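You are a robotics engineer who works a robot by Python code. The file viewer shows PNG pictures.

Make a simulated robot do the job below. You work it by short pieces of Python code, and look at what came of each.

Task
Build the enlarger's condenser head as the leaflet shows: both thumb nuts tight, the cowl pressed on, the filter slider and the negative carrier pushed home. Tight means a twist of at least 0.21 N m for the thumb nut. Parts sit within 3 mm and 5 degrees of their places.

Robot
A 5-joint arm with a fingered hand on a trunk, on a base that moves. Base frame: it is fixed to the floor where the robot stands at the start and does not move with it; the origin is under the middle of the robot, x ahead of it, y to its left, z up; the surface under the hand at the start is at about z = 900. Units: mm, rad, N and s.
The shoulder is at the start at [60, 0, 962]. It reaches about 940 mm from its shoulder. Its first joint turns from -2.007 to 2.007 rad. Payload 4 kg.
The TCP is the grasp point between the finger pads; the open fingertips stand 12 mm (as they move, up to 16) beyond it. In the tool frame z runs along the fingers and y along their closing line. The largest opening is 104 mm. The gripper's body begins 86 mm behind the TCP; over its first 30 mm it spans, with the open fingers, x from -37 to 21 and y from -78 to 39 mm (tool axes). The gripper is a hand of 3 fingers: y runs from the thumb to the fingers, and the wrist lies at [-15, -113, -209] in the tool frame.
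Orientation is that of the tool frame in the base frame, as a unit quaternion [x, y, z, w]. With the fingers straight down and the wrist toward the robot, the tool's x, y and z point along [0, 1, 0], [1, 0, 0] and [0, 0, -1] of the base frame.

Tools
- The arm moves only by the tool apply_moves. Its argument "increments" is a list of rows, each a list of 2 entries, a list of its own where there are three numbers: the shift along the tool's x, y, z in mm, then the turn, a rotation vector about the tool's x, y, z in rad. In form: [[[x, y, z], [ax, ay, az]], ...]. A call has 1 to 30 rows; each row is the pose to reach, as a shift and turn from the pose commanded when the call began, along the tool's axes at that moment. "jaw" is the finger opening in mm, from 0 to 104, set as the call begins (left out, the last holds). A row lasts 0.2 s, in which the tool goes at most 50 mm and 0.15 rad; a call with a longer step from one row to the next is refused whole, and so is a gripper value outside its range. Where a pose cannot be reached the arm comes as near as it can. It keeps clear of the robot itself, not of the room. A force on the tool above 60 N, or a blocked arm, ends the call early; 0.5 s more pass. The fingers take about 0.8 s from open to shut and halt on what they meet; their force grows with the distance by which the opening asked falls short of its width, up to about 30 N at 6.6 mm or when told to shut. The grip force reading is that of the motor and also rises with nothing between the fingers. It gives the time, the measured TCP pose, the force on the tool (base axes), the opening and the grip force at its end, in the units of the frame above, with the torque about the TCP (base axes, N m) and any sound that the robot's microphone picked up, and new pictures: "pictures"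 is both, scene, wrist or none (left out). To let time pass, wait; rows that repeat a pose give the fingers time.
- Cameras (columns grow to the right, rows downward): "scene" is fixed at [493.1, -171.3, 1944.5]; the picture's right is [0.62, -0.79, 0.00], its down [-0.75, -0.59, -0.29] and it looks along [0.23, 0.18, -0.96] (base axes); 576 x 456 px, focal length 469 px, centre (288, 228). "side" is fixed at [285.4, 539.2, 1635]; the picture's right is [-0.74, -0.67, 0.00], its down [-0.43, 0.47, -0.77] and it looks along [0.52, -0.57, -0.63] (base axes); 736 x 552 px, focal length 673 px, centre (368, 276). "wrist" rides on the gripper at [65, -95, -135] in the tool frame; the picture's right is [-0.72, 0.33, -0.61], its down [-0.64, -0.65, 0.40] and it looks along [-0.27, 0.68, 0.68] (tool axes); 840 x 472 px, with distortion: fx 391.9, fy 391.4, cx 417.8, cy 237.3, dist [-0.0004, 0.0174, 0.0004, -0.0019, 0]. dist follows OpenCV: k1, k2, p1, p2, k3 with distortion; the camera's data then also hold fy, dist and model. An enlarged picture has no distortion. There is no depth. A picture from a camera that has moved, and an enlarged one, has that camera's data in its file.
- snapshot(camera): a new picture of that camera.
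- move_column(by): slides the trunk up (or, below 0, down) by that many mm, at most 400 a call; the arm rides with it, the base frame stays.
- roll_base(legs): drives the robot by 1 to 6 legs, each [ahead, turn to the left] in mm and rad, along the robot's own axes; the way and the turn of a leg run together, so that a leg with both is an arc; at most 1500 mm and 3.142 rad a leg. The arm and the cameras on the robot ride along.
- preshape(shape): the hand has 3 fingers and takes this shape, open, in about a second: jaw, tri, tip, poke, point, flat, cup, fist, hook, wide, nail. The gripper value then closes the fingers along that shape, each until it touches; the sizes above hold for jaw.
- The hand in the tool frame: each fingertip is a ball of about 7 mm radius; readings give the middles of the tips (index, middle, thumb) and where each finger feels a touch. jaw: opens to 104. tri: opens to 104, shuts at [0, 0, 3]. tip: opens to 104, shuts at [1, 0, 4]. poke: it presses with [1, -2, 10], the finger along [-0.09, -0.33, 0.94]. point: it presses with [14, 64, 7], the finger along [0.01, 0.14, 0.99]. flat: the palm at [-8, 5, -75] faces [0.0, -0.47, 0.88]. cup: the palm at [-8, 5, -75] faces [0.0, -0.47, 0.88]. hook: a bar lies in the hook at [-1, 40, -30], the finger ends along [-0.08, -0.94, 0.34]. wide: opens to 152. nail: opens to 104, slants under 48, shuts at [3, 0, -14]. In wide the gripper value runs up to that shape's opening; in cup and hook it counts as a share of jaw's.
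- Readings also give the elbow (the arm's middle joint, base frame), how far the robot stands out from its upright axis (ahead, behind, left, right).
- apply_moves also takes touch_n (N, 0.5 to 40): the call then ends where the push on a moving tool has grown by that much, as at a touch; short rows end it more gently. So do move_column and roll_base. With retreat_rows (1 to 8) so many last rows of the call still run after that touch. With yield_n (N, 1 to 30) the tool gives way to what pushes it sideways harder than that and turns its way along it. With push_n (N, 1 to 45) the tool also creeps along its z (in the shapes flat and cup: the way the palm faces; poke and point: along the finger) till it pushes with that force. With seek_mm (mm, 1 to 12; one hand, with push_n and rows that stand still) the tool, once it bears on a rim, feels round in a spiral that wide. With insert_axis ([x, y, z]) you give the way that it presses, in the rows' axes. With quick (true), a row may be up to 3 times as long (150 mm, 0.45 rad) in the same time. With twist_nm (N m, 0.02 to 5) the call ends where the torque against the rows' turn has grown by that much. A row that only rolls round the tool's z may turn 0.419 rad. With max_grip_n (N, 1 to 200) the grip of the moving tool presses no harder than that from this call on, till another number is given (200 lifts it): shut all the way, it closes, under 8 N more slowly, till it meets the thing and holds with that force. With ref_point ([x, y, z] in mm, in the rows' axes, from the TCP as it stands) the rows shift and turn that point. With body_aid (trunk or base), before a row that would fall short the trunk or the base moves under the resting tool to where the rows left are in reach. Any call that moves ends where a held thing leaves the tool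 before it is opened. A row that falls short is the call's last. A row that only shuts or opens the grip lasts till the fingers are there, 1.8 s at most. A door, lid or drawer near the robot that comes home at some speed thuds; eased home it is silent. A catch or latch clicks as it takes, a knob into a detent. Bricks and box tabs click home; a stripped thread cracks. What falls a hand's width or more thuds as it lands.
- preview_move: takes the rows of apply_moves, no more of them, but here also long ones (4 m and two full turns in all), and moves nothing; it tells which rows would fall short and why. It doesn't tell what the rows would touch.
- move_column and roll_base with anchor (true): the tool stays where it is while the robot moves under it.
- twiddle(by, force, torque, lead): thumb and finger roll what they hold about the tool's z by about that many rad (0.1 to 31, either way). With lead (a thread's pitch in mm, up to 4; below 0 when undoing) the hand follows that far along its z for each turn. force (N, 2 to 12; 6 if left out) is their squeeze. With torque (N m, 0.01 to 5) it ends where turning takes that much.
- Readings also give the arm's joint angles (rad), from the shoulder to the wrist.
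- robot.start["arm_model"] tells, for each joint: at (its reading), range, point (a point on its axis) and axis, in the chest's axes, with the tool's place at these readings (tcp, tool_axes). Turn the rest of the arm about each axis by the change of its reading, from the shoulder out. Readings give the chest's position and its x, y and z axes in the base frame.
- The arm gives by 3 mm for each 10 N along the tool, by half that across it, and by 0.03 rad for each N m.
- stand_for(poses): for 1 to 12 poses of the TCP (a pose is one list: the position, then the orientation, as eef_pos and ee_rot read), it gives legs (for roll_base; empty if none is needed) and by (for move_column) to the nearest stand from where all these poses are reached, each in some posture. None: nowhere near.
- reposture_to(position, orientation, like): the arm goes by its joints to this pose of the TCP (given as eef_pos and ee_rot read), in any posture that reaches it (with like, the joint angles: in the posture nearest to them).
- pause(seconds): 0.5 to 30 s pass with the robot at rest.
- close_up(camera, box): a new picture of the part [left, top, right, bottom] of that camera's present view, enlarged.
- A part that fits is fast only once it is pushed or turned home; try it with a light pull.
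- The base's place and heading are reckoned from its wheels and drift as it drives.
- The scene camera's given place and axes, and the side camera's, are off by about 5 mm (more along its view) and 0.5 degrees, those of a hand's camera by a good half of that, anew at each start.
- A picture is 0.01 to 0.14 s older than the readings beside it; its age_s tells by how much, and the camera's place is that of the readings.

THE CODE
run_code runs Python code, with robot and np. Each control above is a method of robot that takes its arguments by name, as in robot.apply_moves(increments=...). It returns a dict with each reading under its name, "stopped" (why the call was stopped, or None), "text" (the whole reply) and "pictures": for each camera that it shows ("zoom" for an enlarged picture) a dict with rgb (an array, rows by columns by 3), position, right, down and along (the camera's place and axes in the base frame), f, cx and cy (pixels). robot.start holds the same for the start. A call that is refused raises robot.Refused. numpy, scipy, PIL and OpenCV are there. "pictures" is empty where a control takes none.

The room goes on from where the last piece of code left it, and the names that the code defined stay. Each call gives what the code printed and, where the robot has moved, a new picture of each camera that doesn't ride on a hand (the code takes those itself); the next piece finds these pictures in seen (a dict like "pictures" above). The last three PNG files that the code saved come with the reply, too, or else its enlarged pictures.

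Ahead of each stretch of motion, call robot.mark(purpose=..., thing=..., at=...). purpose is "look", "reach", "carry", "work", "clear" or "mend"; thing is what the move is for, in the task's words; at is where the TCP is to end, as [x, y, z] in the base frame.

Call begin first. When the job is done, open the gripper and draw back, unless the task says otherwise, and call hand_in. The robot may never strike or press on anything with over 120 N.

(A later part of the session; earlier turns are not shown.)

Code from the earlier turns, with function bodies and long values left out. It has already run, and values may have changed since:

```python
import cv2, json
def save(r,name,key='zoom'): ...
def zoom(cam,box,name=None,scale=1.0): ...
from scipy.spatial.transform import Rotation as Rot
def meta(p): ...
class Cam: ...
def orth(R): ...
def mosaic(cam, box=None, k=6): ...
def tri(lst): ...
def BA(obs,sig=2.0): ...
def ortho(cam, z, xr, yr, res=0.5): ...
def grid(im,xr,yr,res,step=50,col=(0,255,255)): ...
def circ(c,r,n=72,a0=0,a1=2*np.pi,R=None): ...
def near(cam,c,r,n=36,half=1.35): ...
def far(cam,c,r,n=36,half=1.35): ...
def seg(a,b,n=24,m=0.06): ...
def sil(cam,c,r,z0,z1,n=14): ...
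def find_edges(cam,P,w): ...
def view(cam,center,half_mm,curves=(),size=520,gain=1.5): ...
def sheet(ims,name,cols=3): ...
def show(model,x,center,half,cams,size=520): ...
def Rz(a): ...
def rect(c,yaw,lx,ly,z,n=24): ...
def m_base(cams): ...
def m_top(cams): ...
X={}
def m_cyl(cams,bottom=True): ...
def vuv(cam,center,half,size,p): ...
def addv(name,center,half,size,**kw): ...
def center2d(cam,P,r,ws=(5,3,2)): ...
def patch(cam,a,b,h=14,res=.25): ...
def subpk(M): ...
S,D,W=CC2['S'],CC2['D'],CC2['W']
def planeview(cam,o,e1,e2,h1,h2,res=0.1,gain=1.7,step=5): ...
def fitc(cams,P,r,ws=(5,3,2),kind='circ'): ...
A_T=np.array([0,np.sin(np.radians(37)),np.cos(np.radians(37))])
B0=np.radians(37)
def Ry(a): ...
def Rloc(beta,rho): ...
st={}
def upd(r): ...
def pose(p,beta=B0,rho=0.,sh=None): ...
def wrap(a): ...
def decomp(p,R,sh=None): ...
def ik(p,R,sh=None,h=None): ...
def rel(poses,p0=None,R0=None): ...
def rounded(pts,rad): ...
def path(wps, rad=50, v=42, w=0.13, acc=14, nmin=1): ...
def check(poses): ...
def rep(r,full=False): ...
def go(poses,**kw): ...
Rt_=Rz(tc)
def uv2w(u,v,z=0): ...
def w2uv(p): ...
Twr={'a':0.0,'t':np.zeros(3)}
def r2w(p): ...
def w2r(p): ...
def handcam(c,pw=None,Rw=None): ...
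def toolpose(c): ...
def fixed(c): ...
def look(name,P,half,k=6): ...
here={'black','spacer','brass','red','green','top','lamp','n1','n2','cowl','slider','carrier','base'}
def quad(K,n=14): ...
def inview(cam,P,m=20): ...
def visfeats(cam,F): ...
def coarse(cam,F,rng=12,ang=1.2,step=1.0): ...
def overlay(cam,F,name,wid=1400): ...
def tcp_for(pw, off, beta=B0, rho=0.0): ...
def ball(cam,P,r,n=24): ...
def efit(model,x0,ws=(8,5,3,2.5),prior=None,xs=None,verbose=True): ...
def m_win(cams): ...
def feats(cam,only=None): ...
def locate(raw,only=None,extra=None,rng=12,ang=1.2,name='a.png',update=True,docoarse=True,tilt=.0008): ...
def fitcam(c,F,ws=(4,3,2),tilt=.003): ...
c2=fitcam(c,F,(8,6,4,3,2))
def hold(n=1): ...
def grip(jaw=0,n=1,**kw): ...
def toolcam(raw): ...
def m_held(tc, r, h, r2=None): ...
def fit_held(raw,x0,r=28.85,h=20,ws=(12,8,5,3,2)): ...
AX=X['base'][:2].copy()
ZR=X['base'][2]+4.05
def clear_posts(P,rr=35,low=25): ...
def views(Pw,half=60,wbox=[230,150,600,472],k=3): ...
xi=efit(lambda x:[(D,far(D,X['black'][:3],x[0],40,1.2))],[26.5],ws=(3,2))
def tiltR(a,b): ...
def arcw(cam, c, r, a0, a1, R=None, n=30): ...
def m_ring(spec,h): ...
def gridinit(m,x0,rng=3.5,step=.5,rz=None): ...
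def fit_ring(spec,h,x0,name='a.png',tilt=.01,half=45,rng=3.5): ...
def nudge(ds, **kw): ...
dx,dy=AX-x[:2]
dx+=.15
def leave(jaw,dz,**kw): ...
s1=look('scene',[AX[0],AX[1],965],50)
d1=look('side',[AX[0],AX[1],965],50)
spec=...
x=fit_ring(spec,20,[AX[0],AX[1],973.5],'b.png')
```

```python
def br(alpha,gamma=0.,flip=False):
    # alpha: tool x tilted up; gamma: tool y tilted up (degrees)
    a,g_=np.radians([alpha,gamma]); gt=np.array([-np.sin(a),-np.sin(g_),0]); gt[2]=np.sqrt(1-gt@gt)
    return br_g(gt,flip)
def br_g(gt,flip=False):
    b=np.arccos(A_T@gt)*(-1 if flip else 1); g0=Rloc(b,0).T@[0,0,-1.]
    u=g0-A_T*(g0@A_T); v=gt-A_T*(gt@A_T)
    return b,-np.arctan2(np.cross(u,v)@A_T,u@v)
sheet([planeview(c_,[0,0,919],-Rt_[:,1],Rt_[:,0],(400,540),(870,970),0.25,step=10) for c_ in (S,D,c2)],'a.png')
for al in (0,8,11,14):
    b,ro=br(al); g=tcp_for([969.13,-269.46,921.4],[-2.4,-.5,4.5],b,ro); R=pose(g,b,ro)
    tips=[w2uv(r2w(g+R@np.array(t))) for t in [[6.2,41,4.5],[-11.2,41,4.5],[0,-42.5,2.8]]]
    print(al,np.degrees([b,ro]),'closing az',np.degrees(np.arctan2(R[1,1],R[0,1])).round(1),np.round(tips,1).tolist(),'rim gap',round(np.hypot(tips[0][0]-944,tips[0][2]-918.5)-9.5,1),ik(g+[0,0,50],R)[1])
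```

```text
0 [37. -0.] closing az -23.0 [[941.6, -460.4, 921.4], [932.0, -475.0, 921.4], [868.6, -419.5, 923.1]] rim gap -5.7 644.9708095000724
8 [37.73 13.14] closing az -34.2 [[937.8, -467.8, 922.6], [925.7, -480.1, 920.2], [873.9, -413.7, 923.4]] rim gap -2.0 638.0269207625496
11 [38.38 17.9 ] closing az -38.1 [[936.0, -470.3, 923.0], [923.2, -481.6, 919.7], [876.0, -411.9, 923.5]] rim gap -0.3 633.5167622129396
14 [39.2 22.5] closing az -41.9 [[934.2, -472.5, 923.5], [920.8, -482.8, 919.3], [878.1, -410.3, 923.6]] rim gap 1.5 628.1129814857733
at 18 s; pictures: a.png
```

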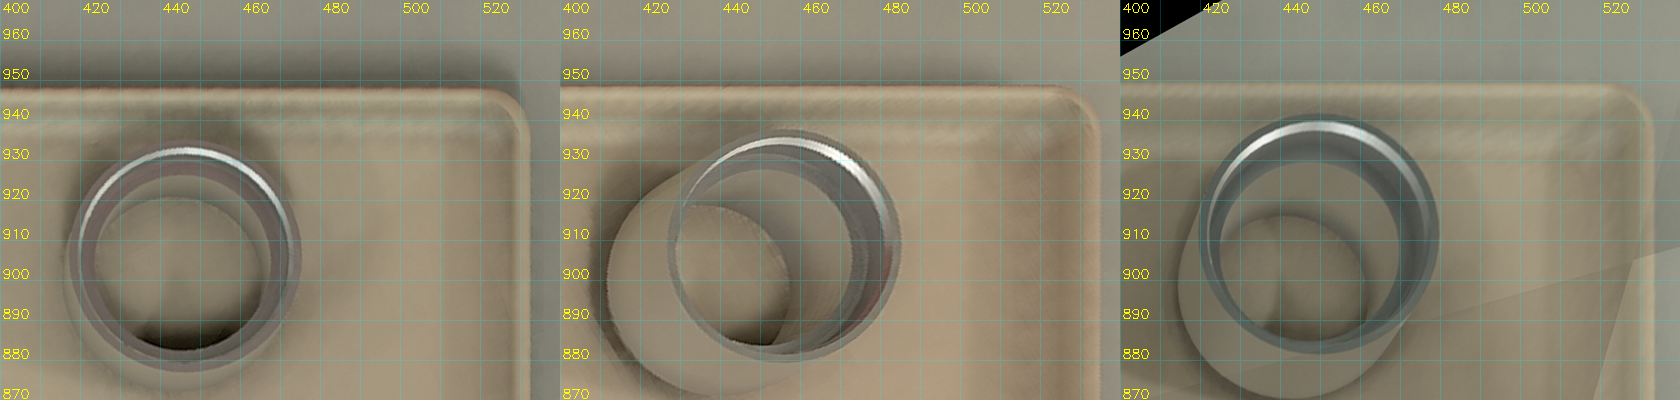

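```python
b,ro=br(12); gs=tcp_for([969.13,-269.46,921.8],[-2.4,-.5,4.5],b,ro)
robot.mark(purpose='reach',thing='spacer ring',at=gs.tolist())
p=st['p']
P=path([np.r_[p[:2]+(gs-p)[:2]*.25,p[2],b*.25+B0*.75,ro*.25],np.r_[gs+[-15,25,70],b,ro],np.r_[gs+[0,0,28],b,ro]],rad=[60,40]); assert check(P); assert clear_posts(P,25,13)>8
r=go(P,jaw=66)
raw=mosaic('wrist',[0,0,620,472],3)
def spex(cam): return [near(cam,X['spacer'][:3],26.75,30,1.3),far(cam,X['spacer'][:3]-[0,0,4],21.9,30,1.3),near(cam,X['spacer'][:3]-[0,0,12],28.85,24,1.1)]
c=locate(raw,extra=spex,rng=5,ang=.3)
```

```text
rows 17 ok jmin [-0.46 -0.05  1.14  0.66  0.01] jmax [0.42 0.67 1.68 0.86 0.34] dmax 625
post clearance 11
t 21.4 p [ 970.6 -266.2  956.4] az/beta/rho/off [-24.01  38.75  19.22   0.17] F [0.1, 0.4, 1.5] T [-0.04, -0.03, 0.0] w 66.4 g 0.0 stopped None
    fingertips: [[6.1, 39.4, 3.9], [-11.2, 39.6, 4.0], [-0.1, -42.0, 3.4]]
    joints allow a turn about the tool's z of: [0.0, 0.0]
  coarse score 4.36 (median 3.29) a 0.30 d 1.0 0.0 2.0
  med res 0.57 px n 71 inl 0.69
  tool in world [ 967.63 -267.5   955.76] minus predicted [-1.52  0.31 -0.87] rot world/robot deg [-0.   -0.   -0.07]
at 21 s; pictures: scene, side, a.png
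```

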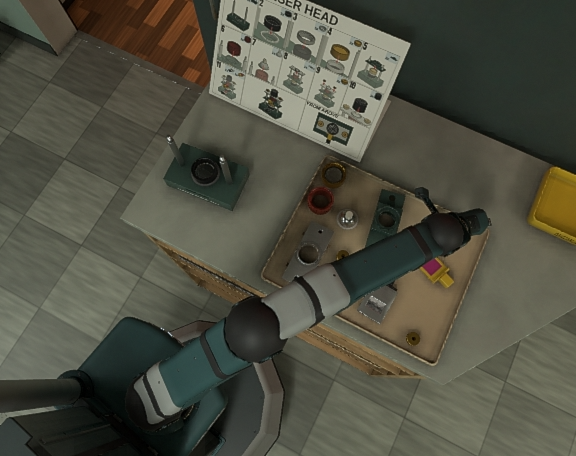

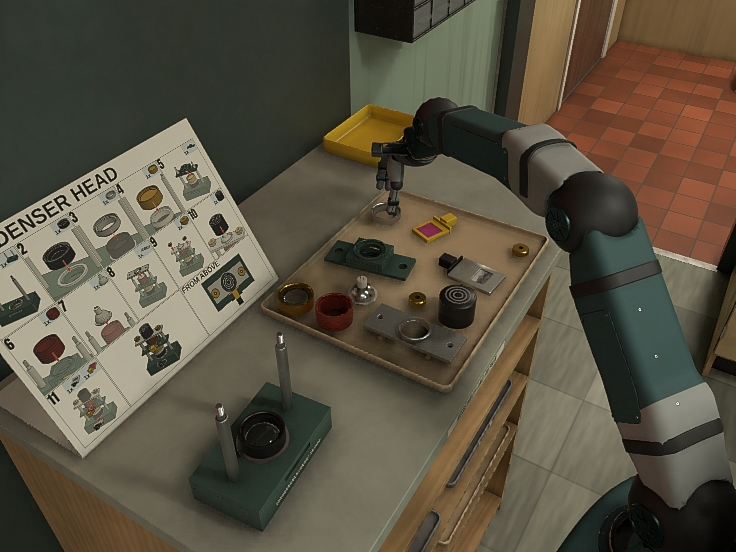

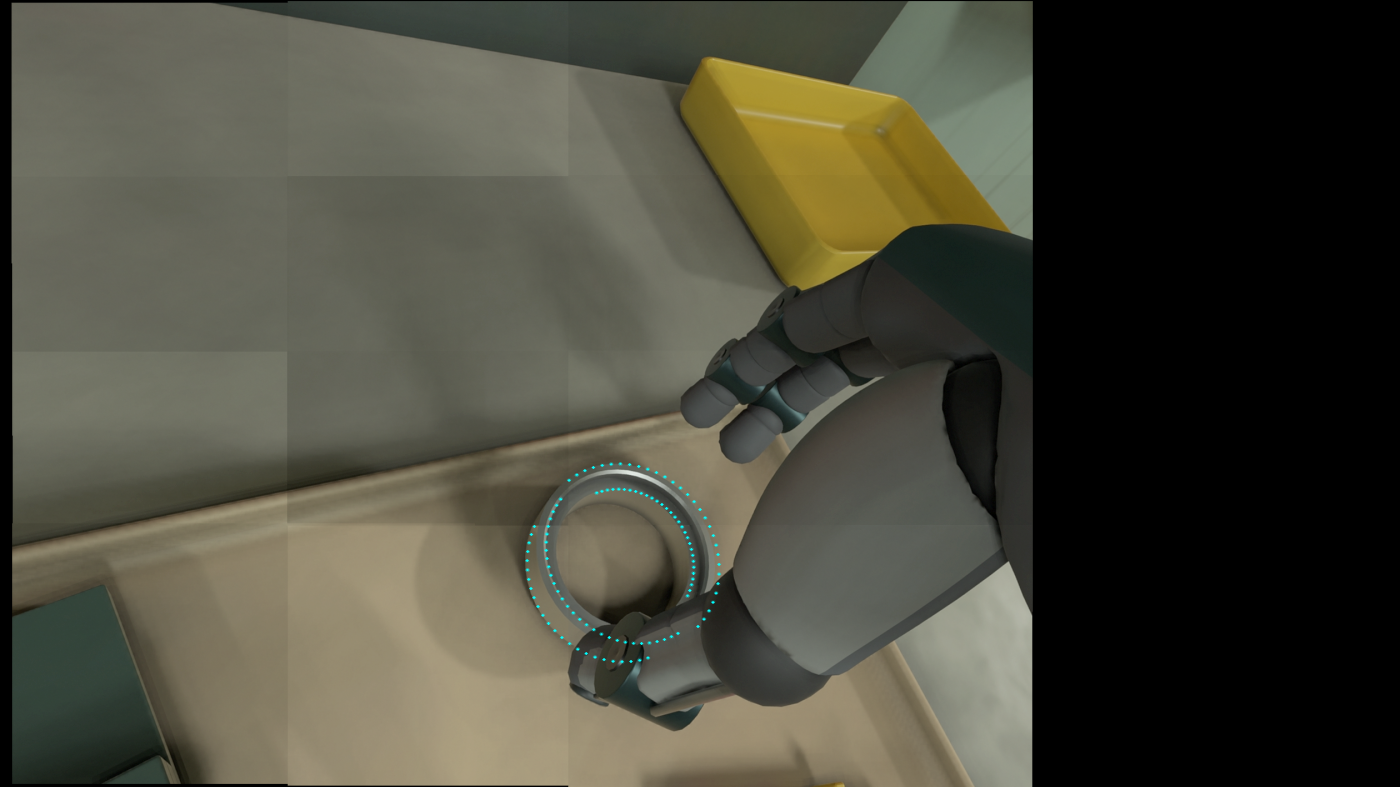

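```python
raw6=mosaic('wrist',[290,260,460,420],6); c6=handcam(raw6)
sp=X['spacer'][:3]
def spf(cam): return [arcw(cam,sp,28.85,-180,-20),arcw(cam,sp,26.75,-180,-20),arcw(cam,sp,26.75,100,180),arcw(cam,sp-[0,0,4],21.9,-180,-110),arcw(cam,sp-[0,0,4],21.9,100,180),arcw(cam,sp-[0,0,12],28.85,-70,-10)]
pw,Rw=toolpose(c6); tips=[pw+Rw@np.array(t) for t in st['fingertips']]
d1=look('side',sp+[0,0,15],55)
sheet([view(c6,sp,42,[],700),view(c6,sp,42,spf(c6),700),view(d1,sp+[0,0,15],52,[ball(d1,t,7) for t in tips]+[circ(sp,28.85)],700)],'a.png',3)
```

```text
at 21 s; pictures: none, as the robot has not moved
```

View /workdir/runs/start0/a.png

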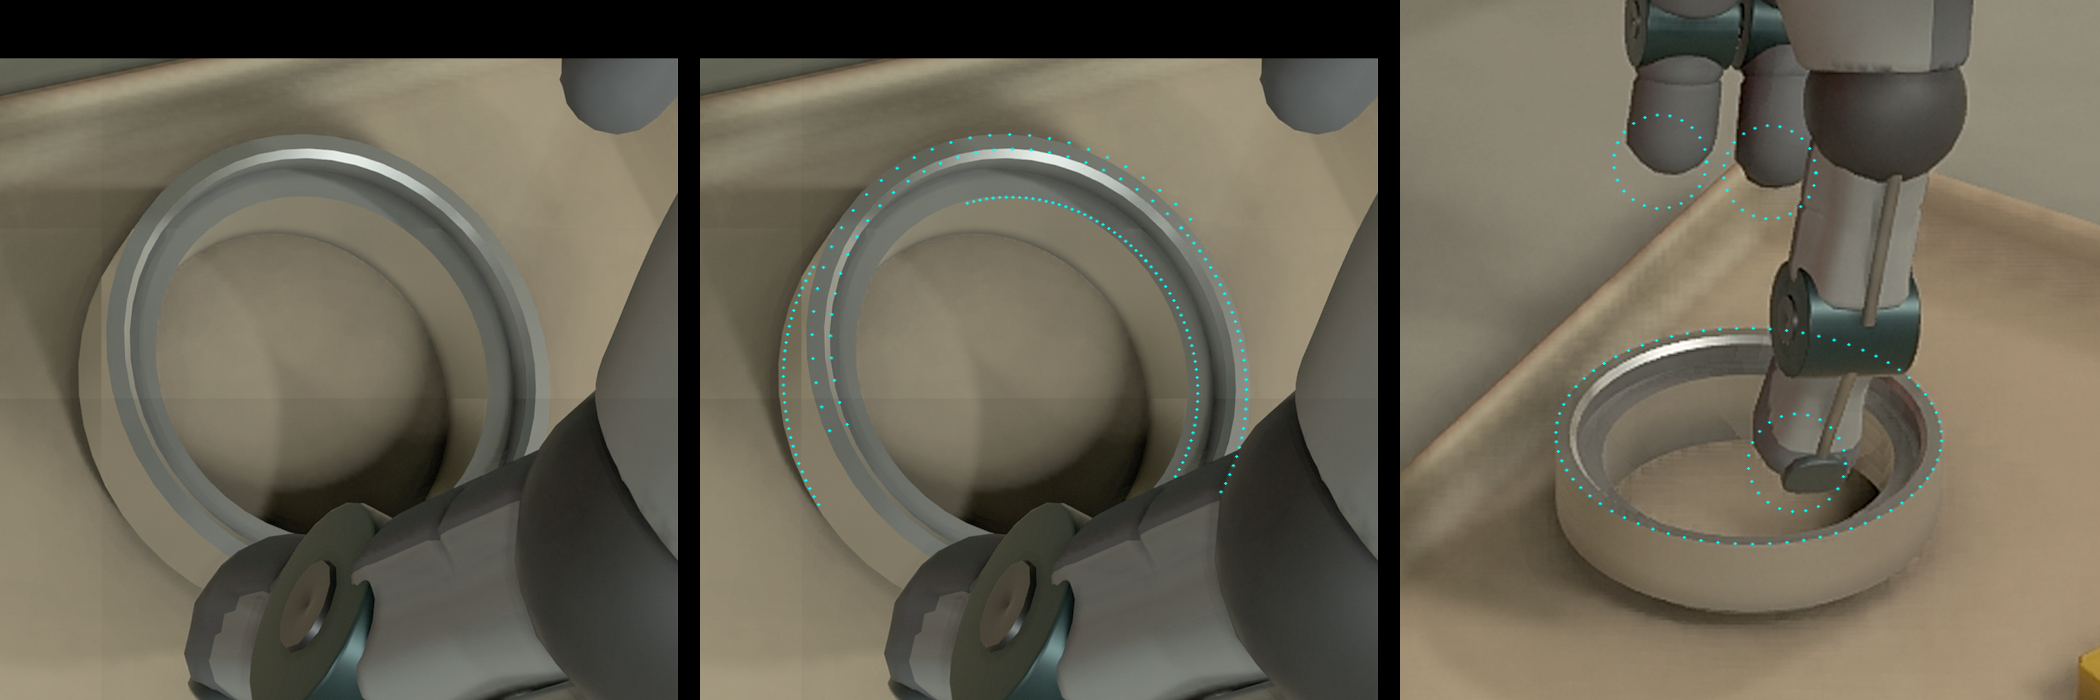

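```python
import itertools
_cnt=itertools.count()
def nm(): return 'v%03d.png'%next(_cnt)
def spf(cam): return [arcw(cam,sp,28.88,-180,-10),arcw(cam,sp,28.88,125,180),arcw(cam,sp-[0,0,4],21.9,-180,-20),arcw(cam,sp-[0,0,4],21.9,125,180),arcw(cam,sp-[0,0,12],28.88,-70,-10)]
def loc_trans(cam,F,rng=4,update=True,step=.5):
    m=lambda x:[(cam,P+x[:3]) for P in F]
    x=gridinit(m,[0,0,0],rng,step); x=efit(m,x,ws=(5,3,2))
    c=cam.moved(-x,np.zeros(3)); pw,Rw=toolpose(c); print('  shift',-x,'tool in world',pw)
    if update: Twr['t']=Twr['t']-x
    return c
c6=loc_trans(c6,spf(c6))
pw,Rw=toolpose(c6); tips=[pw+Rw@np.array(t) for t in st['fingertips']]
sheet([view(c6,sp,42,spf(c6),700),view(d1,sp+[0,0,15],52,[ball(d1,t,7) for t in tips]+[circ(sp,28.85)],700)],nm(),2)
```

```text
med res 0.22 px n 150 inl 0.99
  shift [-1.38  0.41  2.8 ] tool in world [ 966.25 -267.09  958.56]
at 21 s; pictures: v000.png
```

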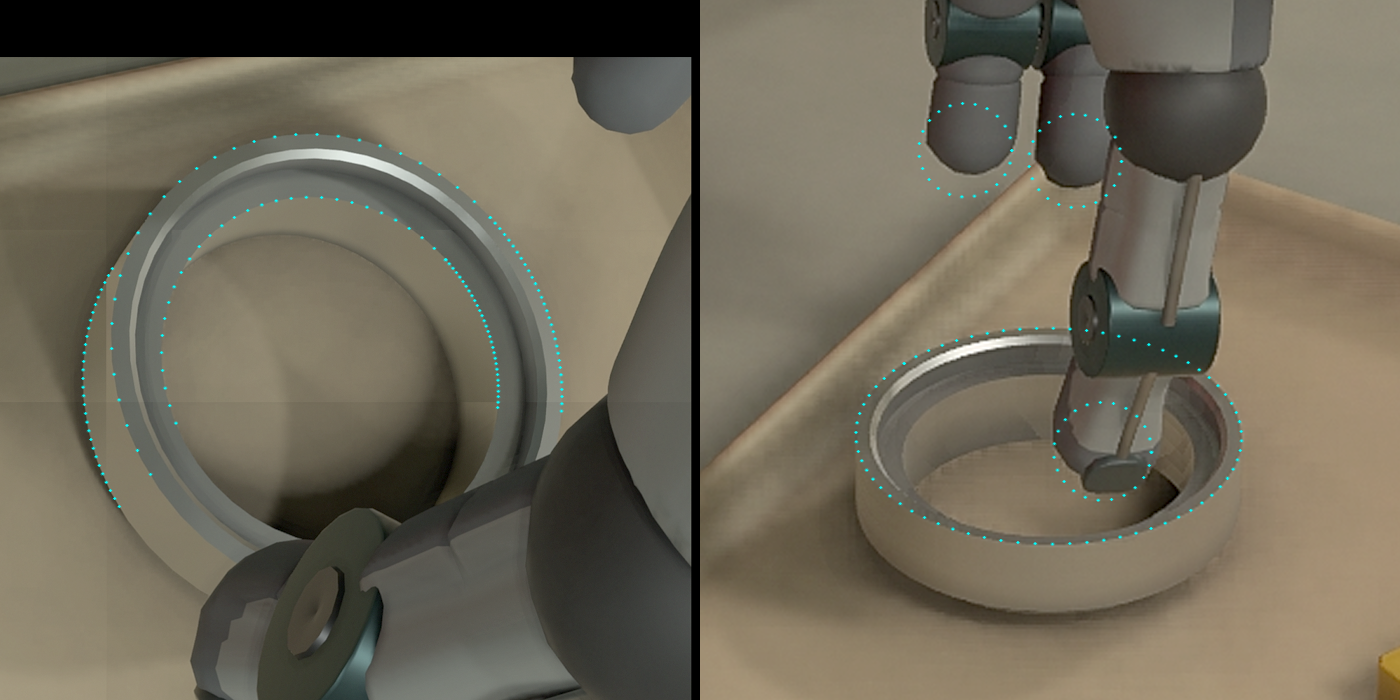

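```python
gs=tcp_for([969.13,-269.46,921.5],[-1.6,0,4.2],b,ro); print(gs)
r=go(path([np.r_[gs+[0,0,10],b,ro],np.r_[gs,b,ro]],rad=8,v=9,acc=6),touch_n=4)
if not r['stopped']: r=grip(0,max_grip_n=14)
d1=look('side',sp,45); raw=mosaic('wrist',[310,210,520,420],4); c=handcam(raw)
sheet([view(d1,sp,44,[circ(sp,28.85)],700),view(c,sp,44,[circ(sp,28.85)],700)],nm(),2)
```

```text
[ 973.93 -268.03  923.78]
t 23.1 p [ 975.  -268.9  923.1] az/beta/rho/off [-24.01  38.82  19.3    0.01] F [-0.2, 0.5, -0.1] T [0.06, -0.01, -0.01] w 66.4 g 0.1 stopped None
    fingertips: [[6.1, 39.4, 3.9], [-11.2, 39.6, 4.0], [-0.1, -42.0, 3.4]]
    joints allow a turn about the tool's z of: [0.0, 0.0]
t 24.2 p [ 975.  -268.9  923.1] az/beta/rho/off [-24.01  38.82  19.3    0.01] F [0.1, -0.3, 0.0] T [0.02, 0.0, 0.0] w 51.0 g 14.6 stopped None
    mean force: [0.19, 0.23, 0.08]
    fingertips: [[5.2, 32.4, 4.0], [-10.8, 31.9, 4.2], [0.3, -35.7, 3.2]]
    touch: [[4.4, 28.0, 3.7], [-8.5, 27.0, 4.9], [0.4, -29.8, 3.3]]
    joints allow a turn about the tool's z of: [0.0, 0.0]
at 24 s; pictures: scene, side, v001.png
```

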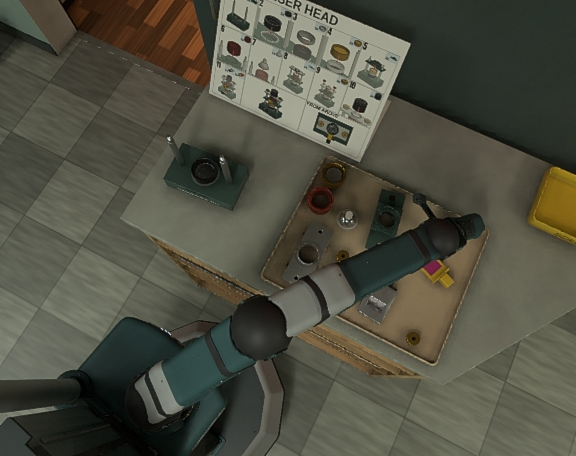

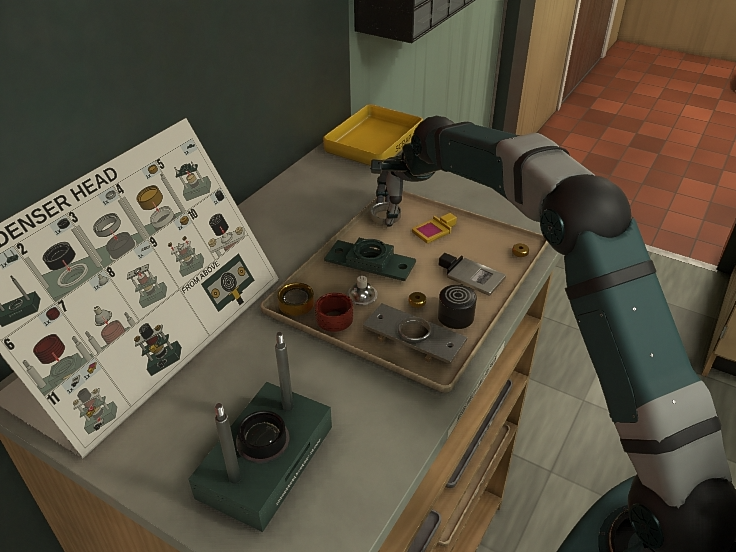

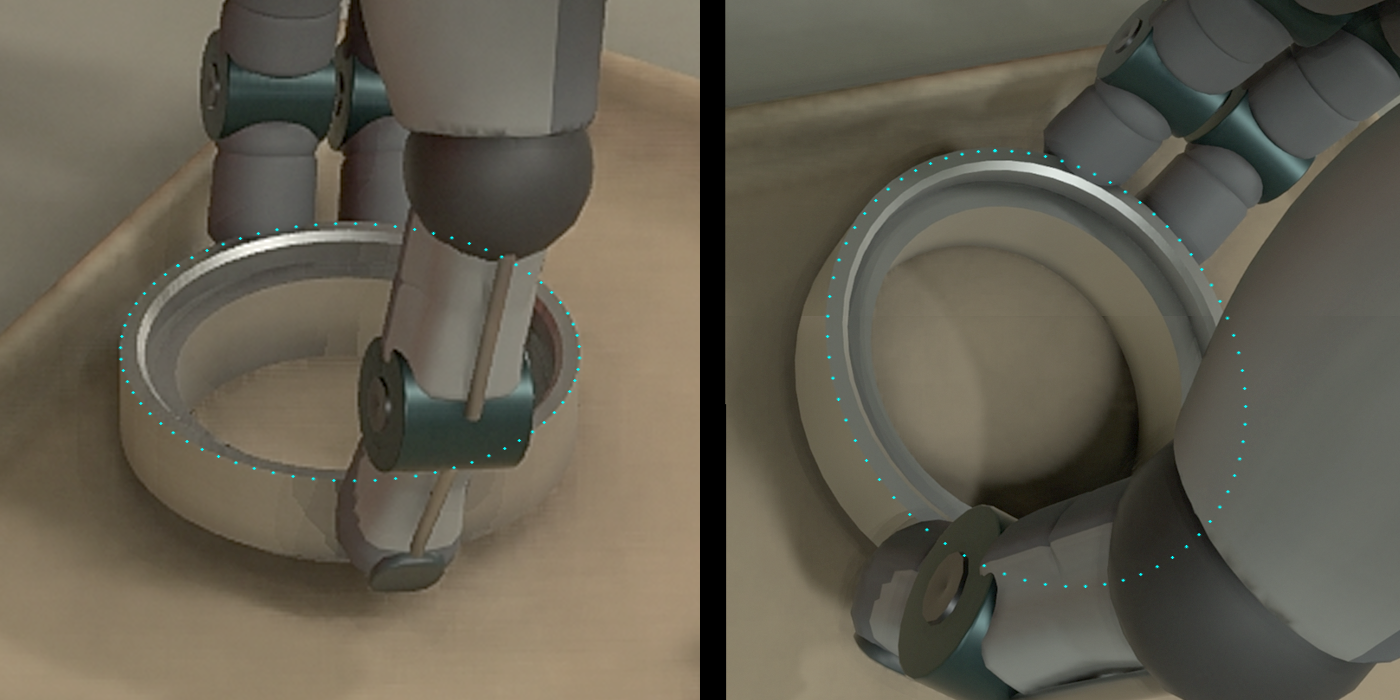

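```python
def intool(Pw): return st['R'].T@(w2r(Pw)-st['p'])
off=intool(sp); _,b,ro,_=decomp(st['p'],st['R']); print(off)
TA={'a':0.,'t':np.array([-3.9,-2.5,0.1])}; Twr.update(a=TA['a'],t=TA['t'].copy())
g=tcp_for([AX[0],AX[1],973.4+16+6],off,b,ro); R=pose(g,b,ro)
POSTS=[X['base'][:3]+Rz(X['base'][3])@[0,sg*59.8,0] for sg in (1,-1)]
for c_ in POSTS: print([ (R.T@(w2r([c_[0],c_[1],z])-(g-[0,0,10]))).round(0).tolist() for z in (1063,1083)])
robot.mark(purpose='carry',thing='spacer ring',at=(g-[0,0,10]).tolist())
p=st['p']; top=1130
P=path([p+[-5,5,70],np.r_[g[:2]+(p-g)[:2]*.35,top],np.r_[g[:2],top],np.r_[g,b,ro]],rad=[55,80,40]); assert check(P); assert clear_posts(P,32,18)>8
```

```text
[-0.18 -1.38 -2.54]
[[74.0, -5.0, -66.0], [78.0, -5.0, -86.0]]
[[-42.0, 3.0, -91.0], [-38.0, 3.0, -110.0]]
rows 21 ok jmin [-0.47 -0.08  1.14  0.48  0.34] jmax [0.42 0.69 2.01 0.87 0.34] dmax 624
post clearance 18
at 24 s; pictures: none, as the robot has not moved
```

```python
pw=np.array([966.25,-267.09,958.56])+(st['p']-np.array([970.6,-266.2,956.4])); Rw=st['R']
s1=look('scene',pw+Rw@[-8,0,-100],75); d1=look('side',pw+Rw@[-8,0,-100],85)
print('scene ray in tool',Rw.T@S.ray(S.proj(pw+Rw@[-37,0,-100])),'side ray',Rw.T@D.ray(D.proj(pw+Rw@[-37,0,-100])))
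ims=[planeview(s1,pw+Rw@[0,0,-105],Rw[:,0],Rw[:,1],(-60,40),(-70,70),.2,step=10)]
im2=planeview(d1,pw+Rw@[0,0,0],Rw[:,0],-Rw[:,2],(-60,40),(0,140),.2,step=10)
sheet(ims+[im2],nm(),2)
```

```text
scene ray in tool [-0.03  0.41  0.91] side ray [-0.3   0.84  0.45]
at 24 s; pictures: v002.png
```

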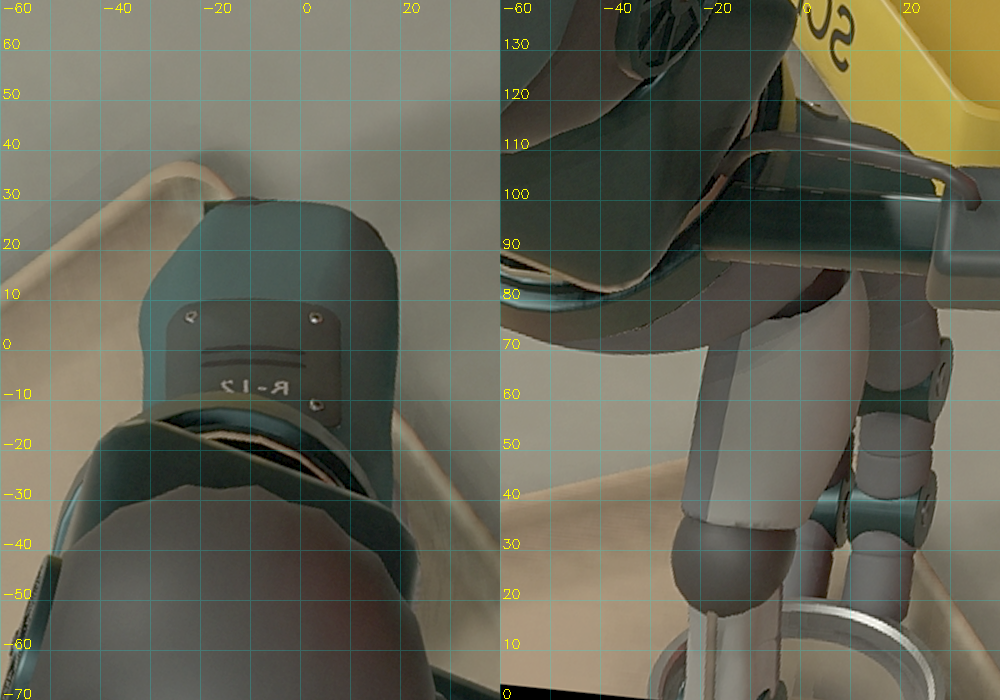

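```python
b2,ro2=br(9)
g=tcp_for([AX[0],AX[1],973.4+16+7],off,b2,ro2); R=pose(g,b2,ro2)
for c_ in POSTS: print([ (R.T@(w2r([c_[0],c_[1],z])-(g-[0,0,9]))).round(0).tolist() for z in (1063,1083)])
P=path([p+[-5,5,70],np.r_[g[:2]+(p-g)[:2]*.35,top,b2,ro2],np.r_[g[:2],top],np.r_[g,b2,ro2]],rad=[55,80,40]); assert check(P); assert clear_posts(P,32,18)>8
r=go(P)
ctr=[AX[0],AX[1],988]
s1=look('scene',ctr,50); d1=look('side',ctr,50); raw=mosaic('wrist',[150,100,520,472],3); c=handcam(raw)
sheet([view(cc,ctr,48,[circ([727.94,244.67,973.43],28.85)],620,2) for cc in (s1,d1,c)],nm())
```

```text
[[71.0, -1.0, -68.0], [74.0, -1.0, -88.0]]
[[-47.0, -1.0, -87.0], [-44.0, -1.0, -106.0]]
rows 21 ok jmin [-0.47 -0.06  1.14  0.51  0.26] jmax [0.42 0.69 1.98 0.89 0.34] dmax 624
post clearance 18
t 28.9 p [736.6 250.5 996.1] az/beta/rho/off [27.31 37.63 15.11 -0.03] F [-0.2, 0.2, 0.3] T [0.02, 0.02, 0.0] w 49.8 g 14.0 stopped None
    fingertips: [[5.2, 32.4, 4.0], [-12.6, 30.9, 3.6], [-0.5, -34.2, 2.6]]
    touch: [[4.7, 27.9, 3.5], [-8.1, 27.1, 4.0], [-0.9, -28.3, 3.5]]
    joints allow a turn about the tool's z of: [0.0, 0.0]
at 29 s; pictures: scene, side, v003.png
```

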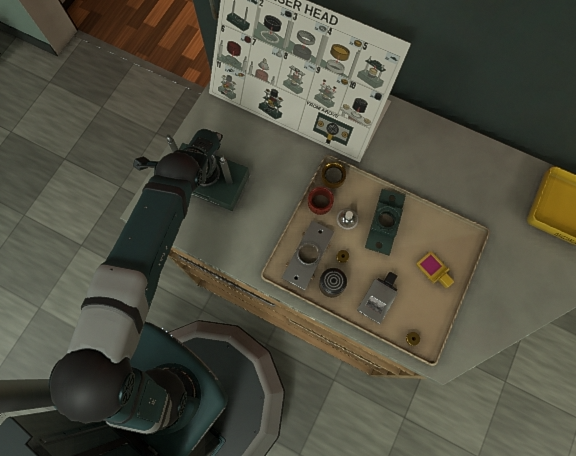

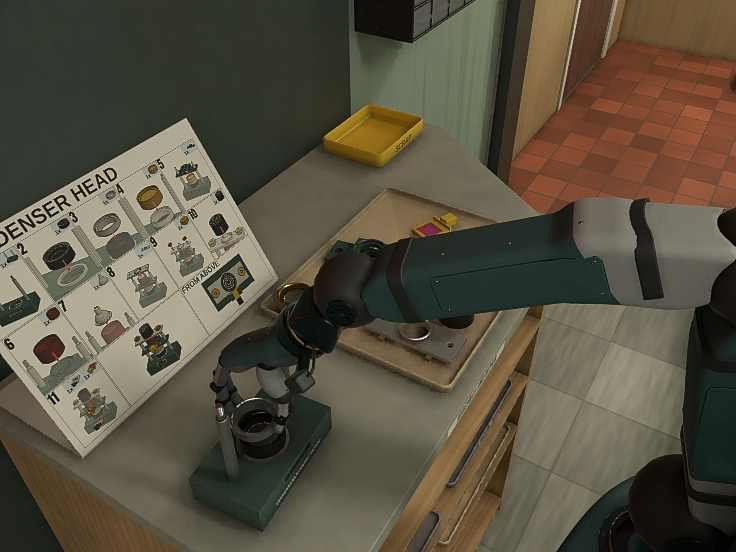

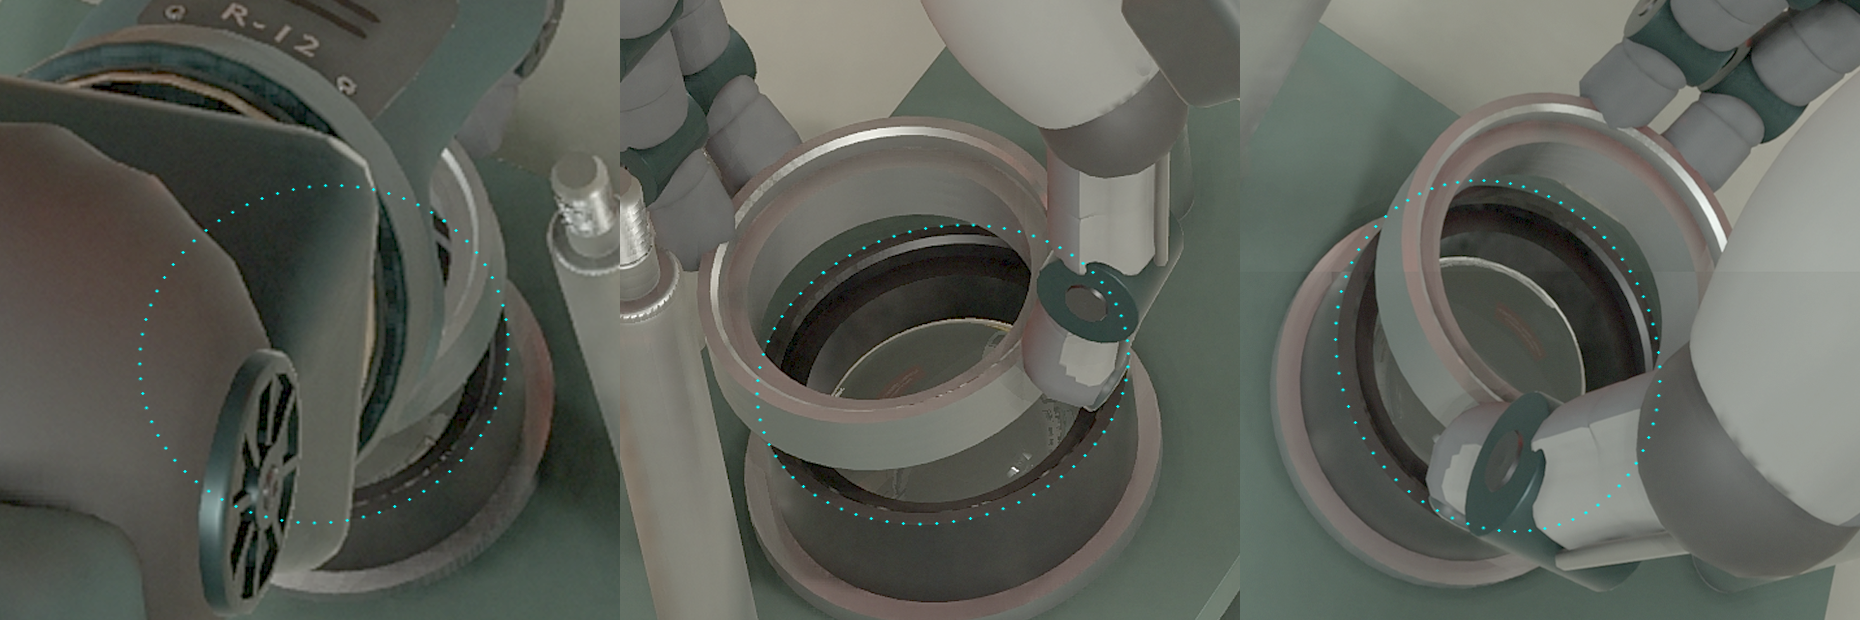

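```python
print(g)
BK=np.array([727.94,244.67,973.43]); RG=np.array([AX[0],AX[1],ZR])
c=loc_trans(c,[arcw(c,BK,28.85,-75,0),arcw(c,BK,26.75,-75,0),arcw(c,RG,32.85,-85,-10),arcw(c,BK-[0,0,20],28.85,-70,-5)],update=True)
spec=[(d1,28.85,0,-190,20),(d1,26.75,0,-190,20),(d1,28.85,'b',-70,25),(s1,28.85,0,35,115),(s1,28.85,'b',15,70),(c,28.85,0,-135,-15),(c,26.75,0,-135,-15),(c,28.85,'b',-70,-15)]
def fit_ring(spec,h,x0,name=None,tilt=.03,half=45,rng=3.5,t0=(0,0)):
    m=m_ring(spec,h); x=gridinit(m,list(x0)+list(t0),rng); x1=x.copy()
    x=efit(m,x,ws=(8,6,4,3,2),prior=lambda x:np.r_[(x[:3]-x1[:3])*.1,(x[3:]-t0)/tilt],xs=[1,1,1,.03,.03])
    print('ring top',x[:3],'off axis',x[:2]-AX,'tilt',np.degrees(x[3:]),'in tool',intool(x[:3]))
    cams=[]; [cams.append(s[0]) for s in spec if not any(s[0] is q for q in cams)]
    sheet([view(cc,x[:3]-[0,0,h/2],half,[P for c_,P in m(x) if c_ is cc],620,2.0) for cc in cams],name or nm(),len(cams)); return x
x=fit_ring(spec,12,[AX[0]+3,AX[1]+3,997],rng=5,t0=(-.05,-.014))
```

```text
[733.62 248.28 993.82]
  med res 0.23 px n 107 inl 0.96
  shift [0.2  0.87 0.46] tool in world [732.9  248.87 996.66]
  med res 0.21 px n 259 inl 0.93
ring top [733.63 248.07 997.55] off axis [5.08 3.21] tilt [-2.15 -0.46] in tool [-0.82  0.5  -1.04]
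at 29 s; pictures: v004.png
```

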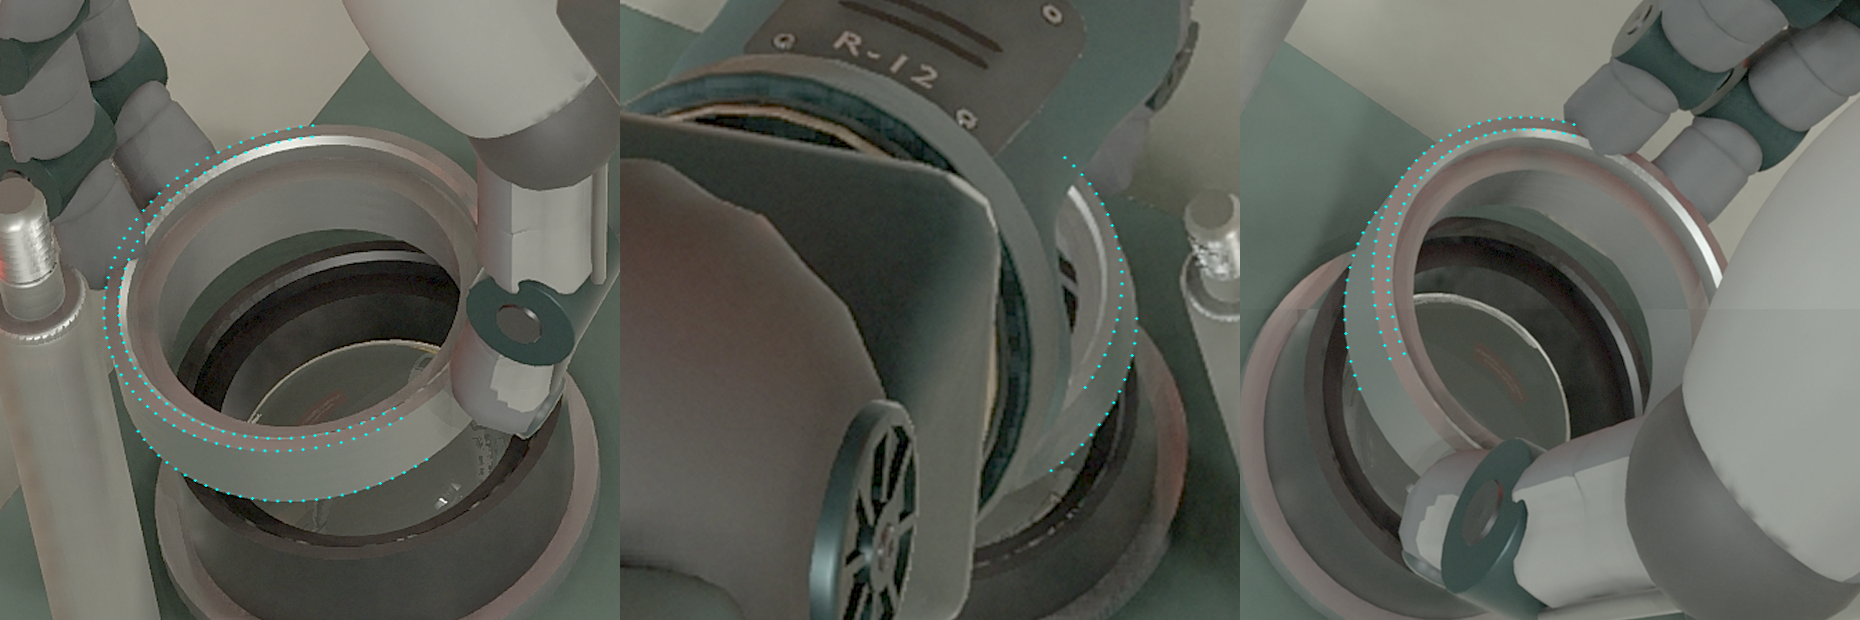

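```python
dx,dy=np.array([728.35,244.85])-x[:2]
r=nudge([[dx*.7,dy*.7,-1.5],[dx,dy,-4],[dx,dy,-6.5],[dx,dy,-8.5],[dx,dy,-10],[dx,dy,-11.3]],touch_n=8)
ctr=[AX[0],AX[1],980]
s1=look('scene',ctr,45); d1=look('side',ctr,45)
spec=[(d1,28.85,0,-190,20),(d1,26.75,0,-190,20),(d1,28.85,'b',-70,25),(s1,28.85,0,35,115),(s1,28.85,'b',15,70)]
x=fit_ring(spec,12,[AX[0],AX[1],986.5],rng=3,t0=(-.035,-.01))
```

```text
t 30.4 p [732.4 247.5 984.9] az/beta/rho/off [27.28 37.67 15.1  -0.16] F [-0.3, 0.0, -0.5] T [-0.02, -0.02, 0.01] w 49.8 g 14.1 stopped None
    fingertips: [[5.2, 32.4, 4.0], [-12.6, 30.9, 3.6], [-0.5, -34.2, 2.6]]
    touch: [[5.9, 27.8, 4.1], [-9.0, 26.4, 3.7], [-1.0, -28.5, 3.3]]
    joints allow a turn about the tool's z of: [0.0, 0.0]
  med res 0.09 px n 174 inl 0.94
ring top [728.71 244.59 987.02] off axis [ 0.16 -0.27] tilt [-2.69 -0.43] in tool [-0.98 -0.33 -1.74]
at 30 s; pictures: scene, side, v005.png
```

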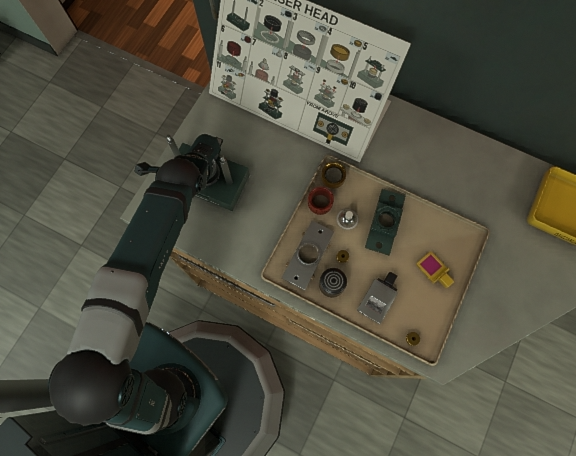

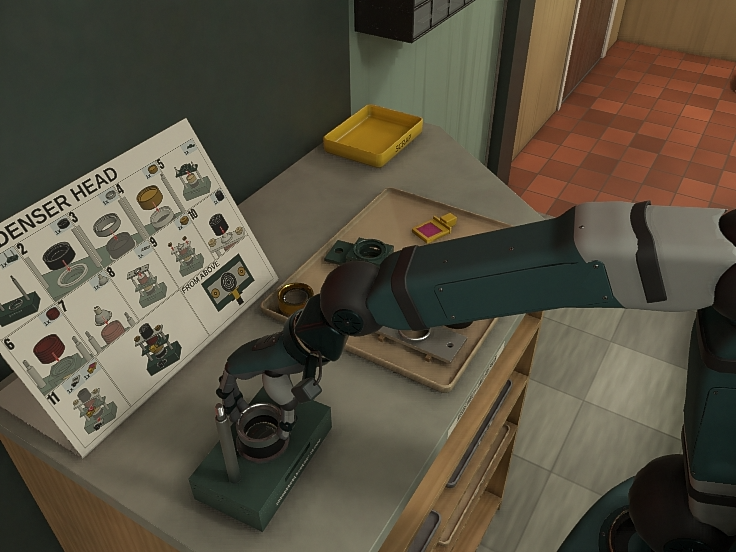

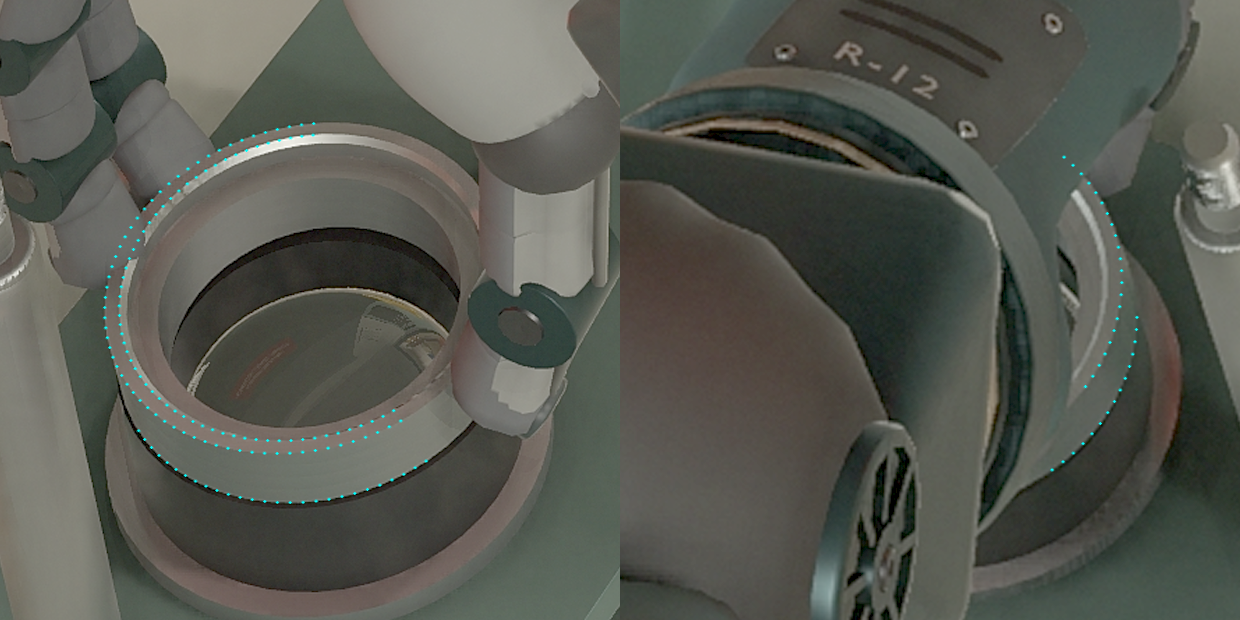

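```python
here.discard('spacer')
robot.mark(purpose='clear',thing='spacer ring',at=(st['p']+[0,0,140]).tolist())
r=leave(70,140)
s1=look('scene',ctr,45); d1=look('side',ctr,45)
spec=[(d1,28.85,0,-180,180),(d1,26.75,0,-180,180),(d1,28.85,'b',-60,60),(s1,28.85,0,-60,170),(s1,26.75,0,-60,170),(s1,28.85,'b',-30,70)]
x=fit_ring(spec,12,[AX[0],AX[1],985.4],rng=2)
print(st['chest position'],np.degrees(st['h']),st['robot x, y, heading'],st['stands out'],w2uv(r2w(st['chest position'])))
```

```text
rows 6 ok jmin [-0.47 -0.06  1.66  0.49  0.26] jmax [-0.47 -0.01  2.    0.88  0.26] dmax 524
t 32.6 p [ 732.   245.  1124.2] az/beta/rho/off [27.01 37.82 14.86 -0.04] F [-0.4, -0.7, -0.4] T [0.0, 0.01, -0.02] w 69.6 g 0.0 stopped None
    fingertips: [[6.4, 42.5, 4.0], [-12.4, 42.3, 3.7], [-0.6, -43.1, 2.5]]
    joints allow a turn about the tool's z of: [0.0, 0.0]
  med res 0.09 px n 394 inl 0.96
ring top [728.89 244.19 985.3 ] off axis [ 0.34 -0.68] tilt [-0.19 -0.2 ] in tool [-21.23   1.05 137.83]
[245.2, 0.8, 961.5] 0.34949992010880665 [240.3, 3.7, 0.004] [564.0, 286.0, 326.0, 326.0] [237.14 -45.65 962.06]
at 33 s; pictures: scene, side, v006.png
```

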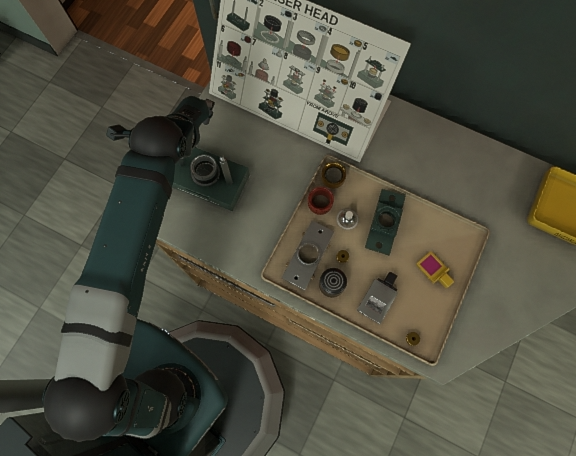

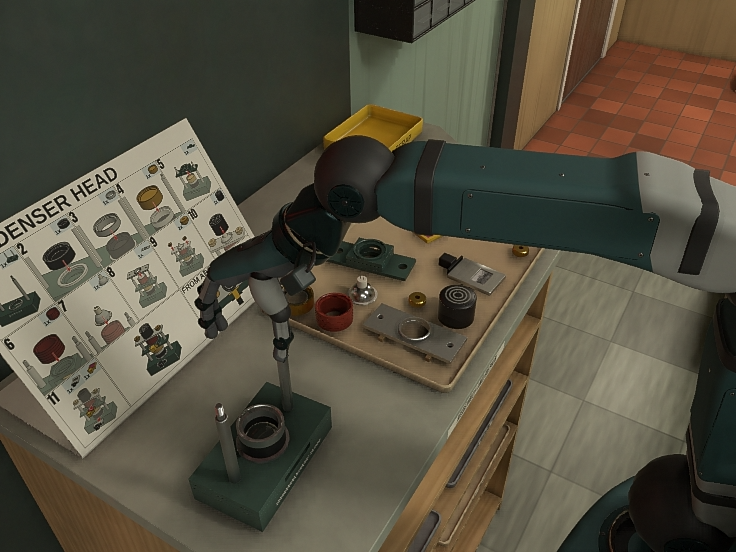

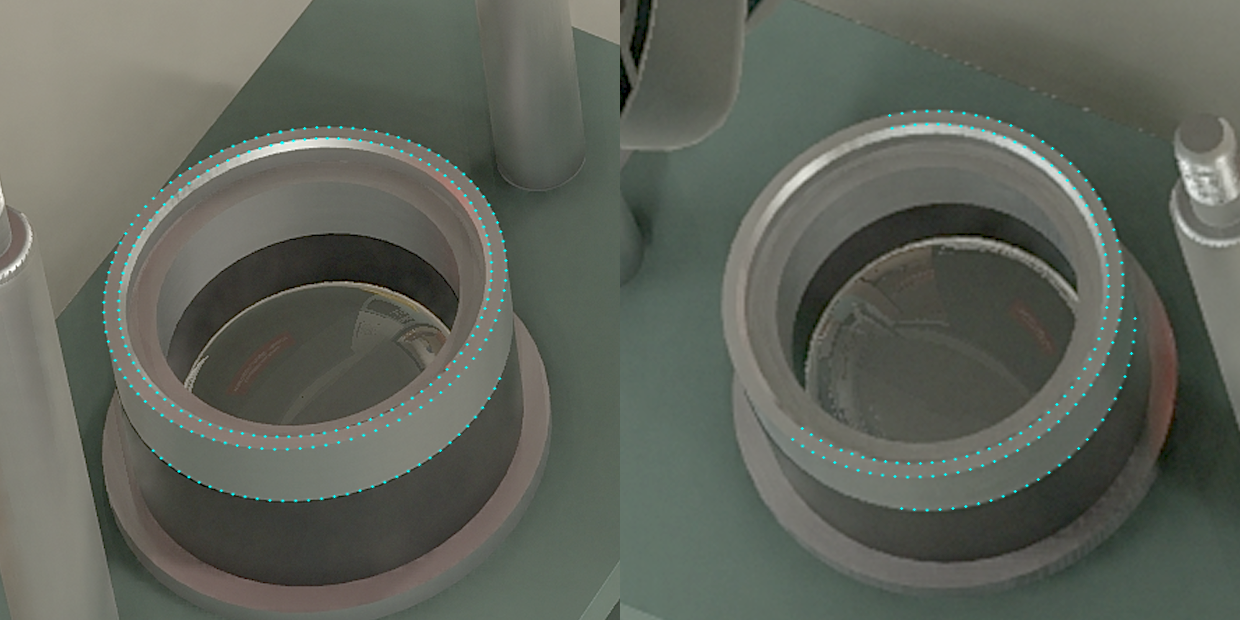

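```python
SP=x[:3].copy()
robot.mark(purpose='reach',thing='brass lens cell',at=[918,17,930])
r=upd(robot.roll_base(legs=[[0,np.radians(-77.3)],[-318,0]])); rep(r,True)
print(w2uv(r2w(st['chest position'])),w2uv(r2w(st['sh'])),np.degrees(st['h']))
raw=mosaic('wrist',[0,0,560,472],3); c=locate(raw,rng=20,ang=2.4,name=nm())
```

```text
time_s: 38.2
eef_pos: [519.3, -102.6, 1124.6]
ee_rot: [0.967, 0.243, 0.077, -0.021]
ft_force: [1.0, 0.4, -0.5]
torque: [0.01, -0.02, 0.0]
gripper_width: 69.6
grip_force: 0.1
shape: jaw
fingertips: [[6.4, 42.5, 4.0], [-12.4, 42.3, 3.7], [-0.6, -43.1, 2.5]]
joint angles: [-0.468, -0.061, 0.0, 1.663, 0.0, 0.88, 0.264]
elbow: [193.7, 245.2, 1303.9]
trunk travel left (down, up): [-475.0, 515.0]
robot x, y, heading: [170.9, 319.9, -1.342]
stands out: [564.0, 286.0, 326.0, 326.0]
chest position: [169.5, 318.1, 962.0]
chest axes: [[0.2305, -0.9731, -0.0005], [0.9731, 0.2305, -0.0001], [0.0002, -0.0004, 1.0]]
[221.67 280.19 962.56] [224.42 220.25 962.53] -76.67385486754468
  coarse score 5.60 (median 2.48) a 1.20 d 1.0 14.0 0.0
  med res 0.28 px n 337 inl 0.93
  tool in world [ 514.54 -112.03 1124.77] minus predicted [-1.06 -7.8  -0.39] rot world/robot deg [ 0.04 -0.13 -1.4 ]
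at 38 s; pictures: scene, side, v007.png
```

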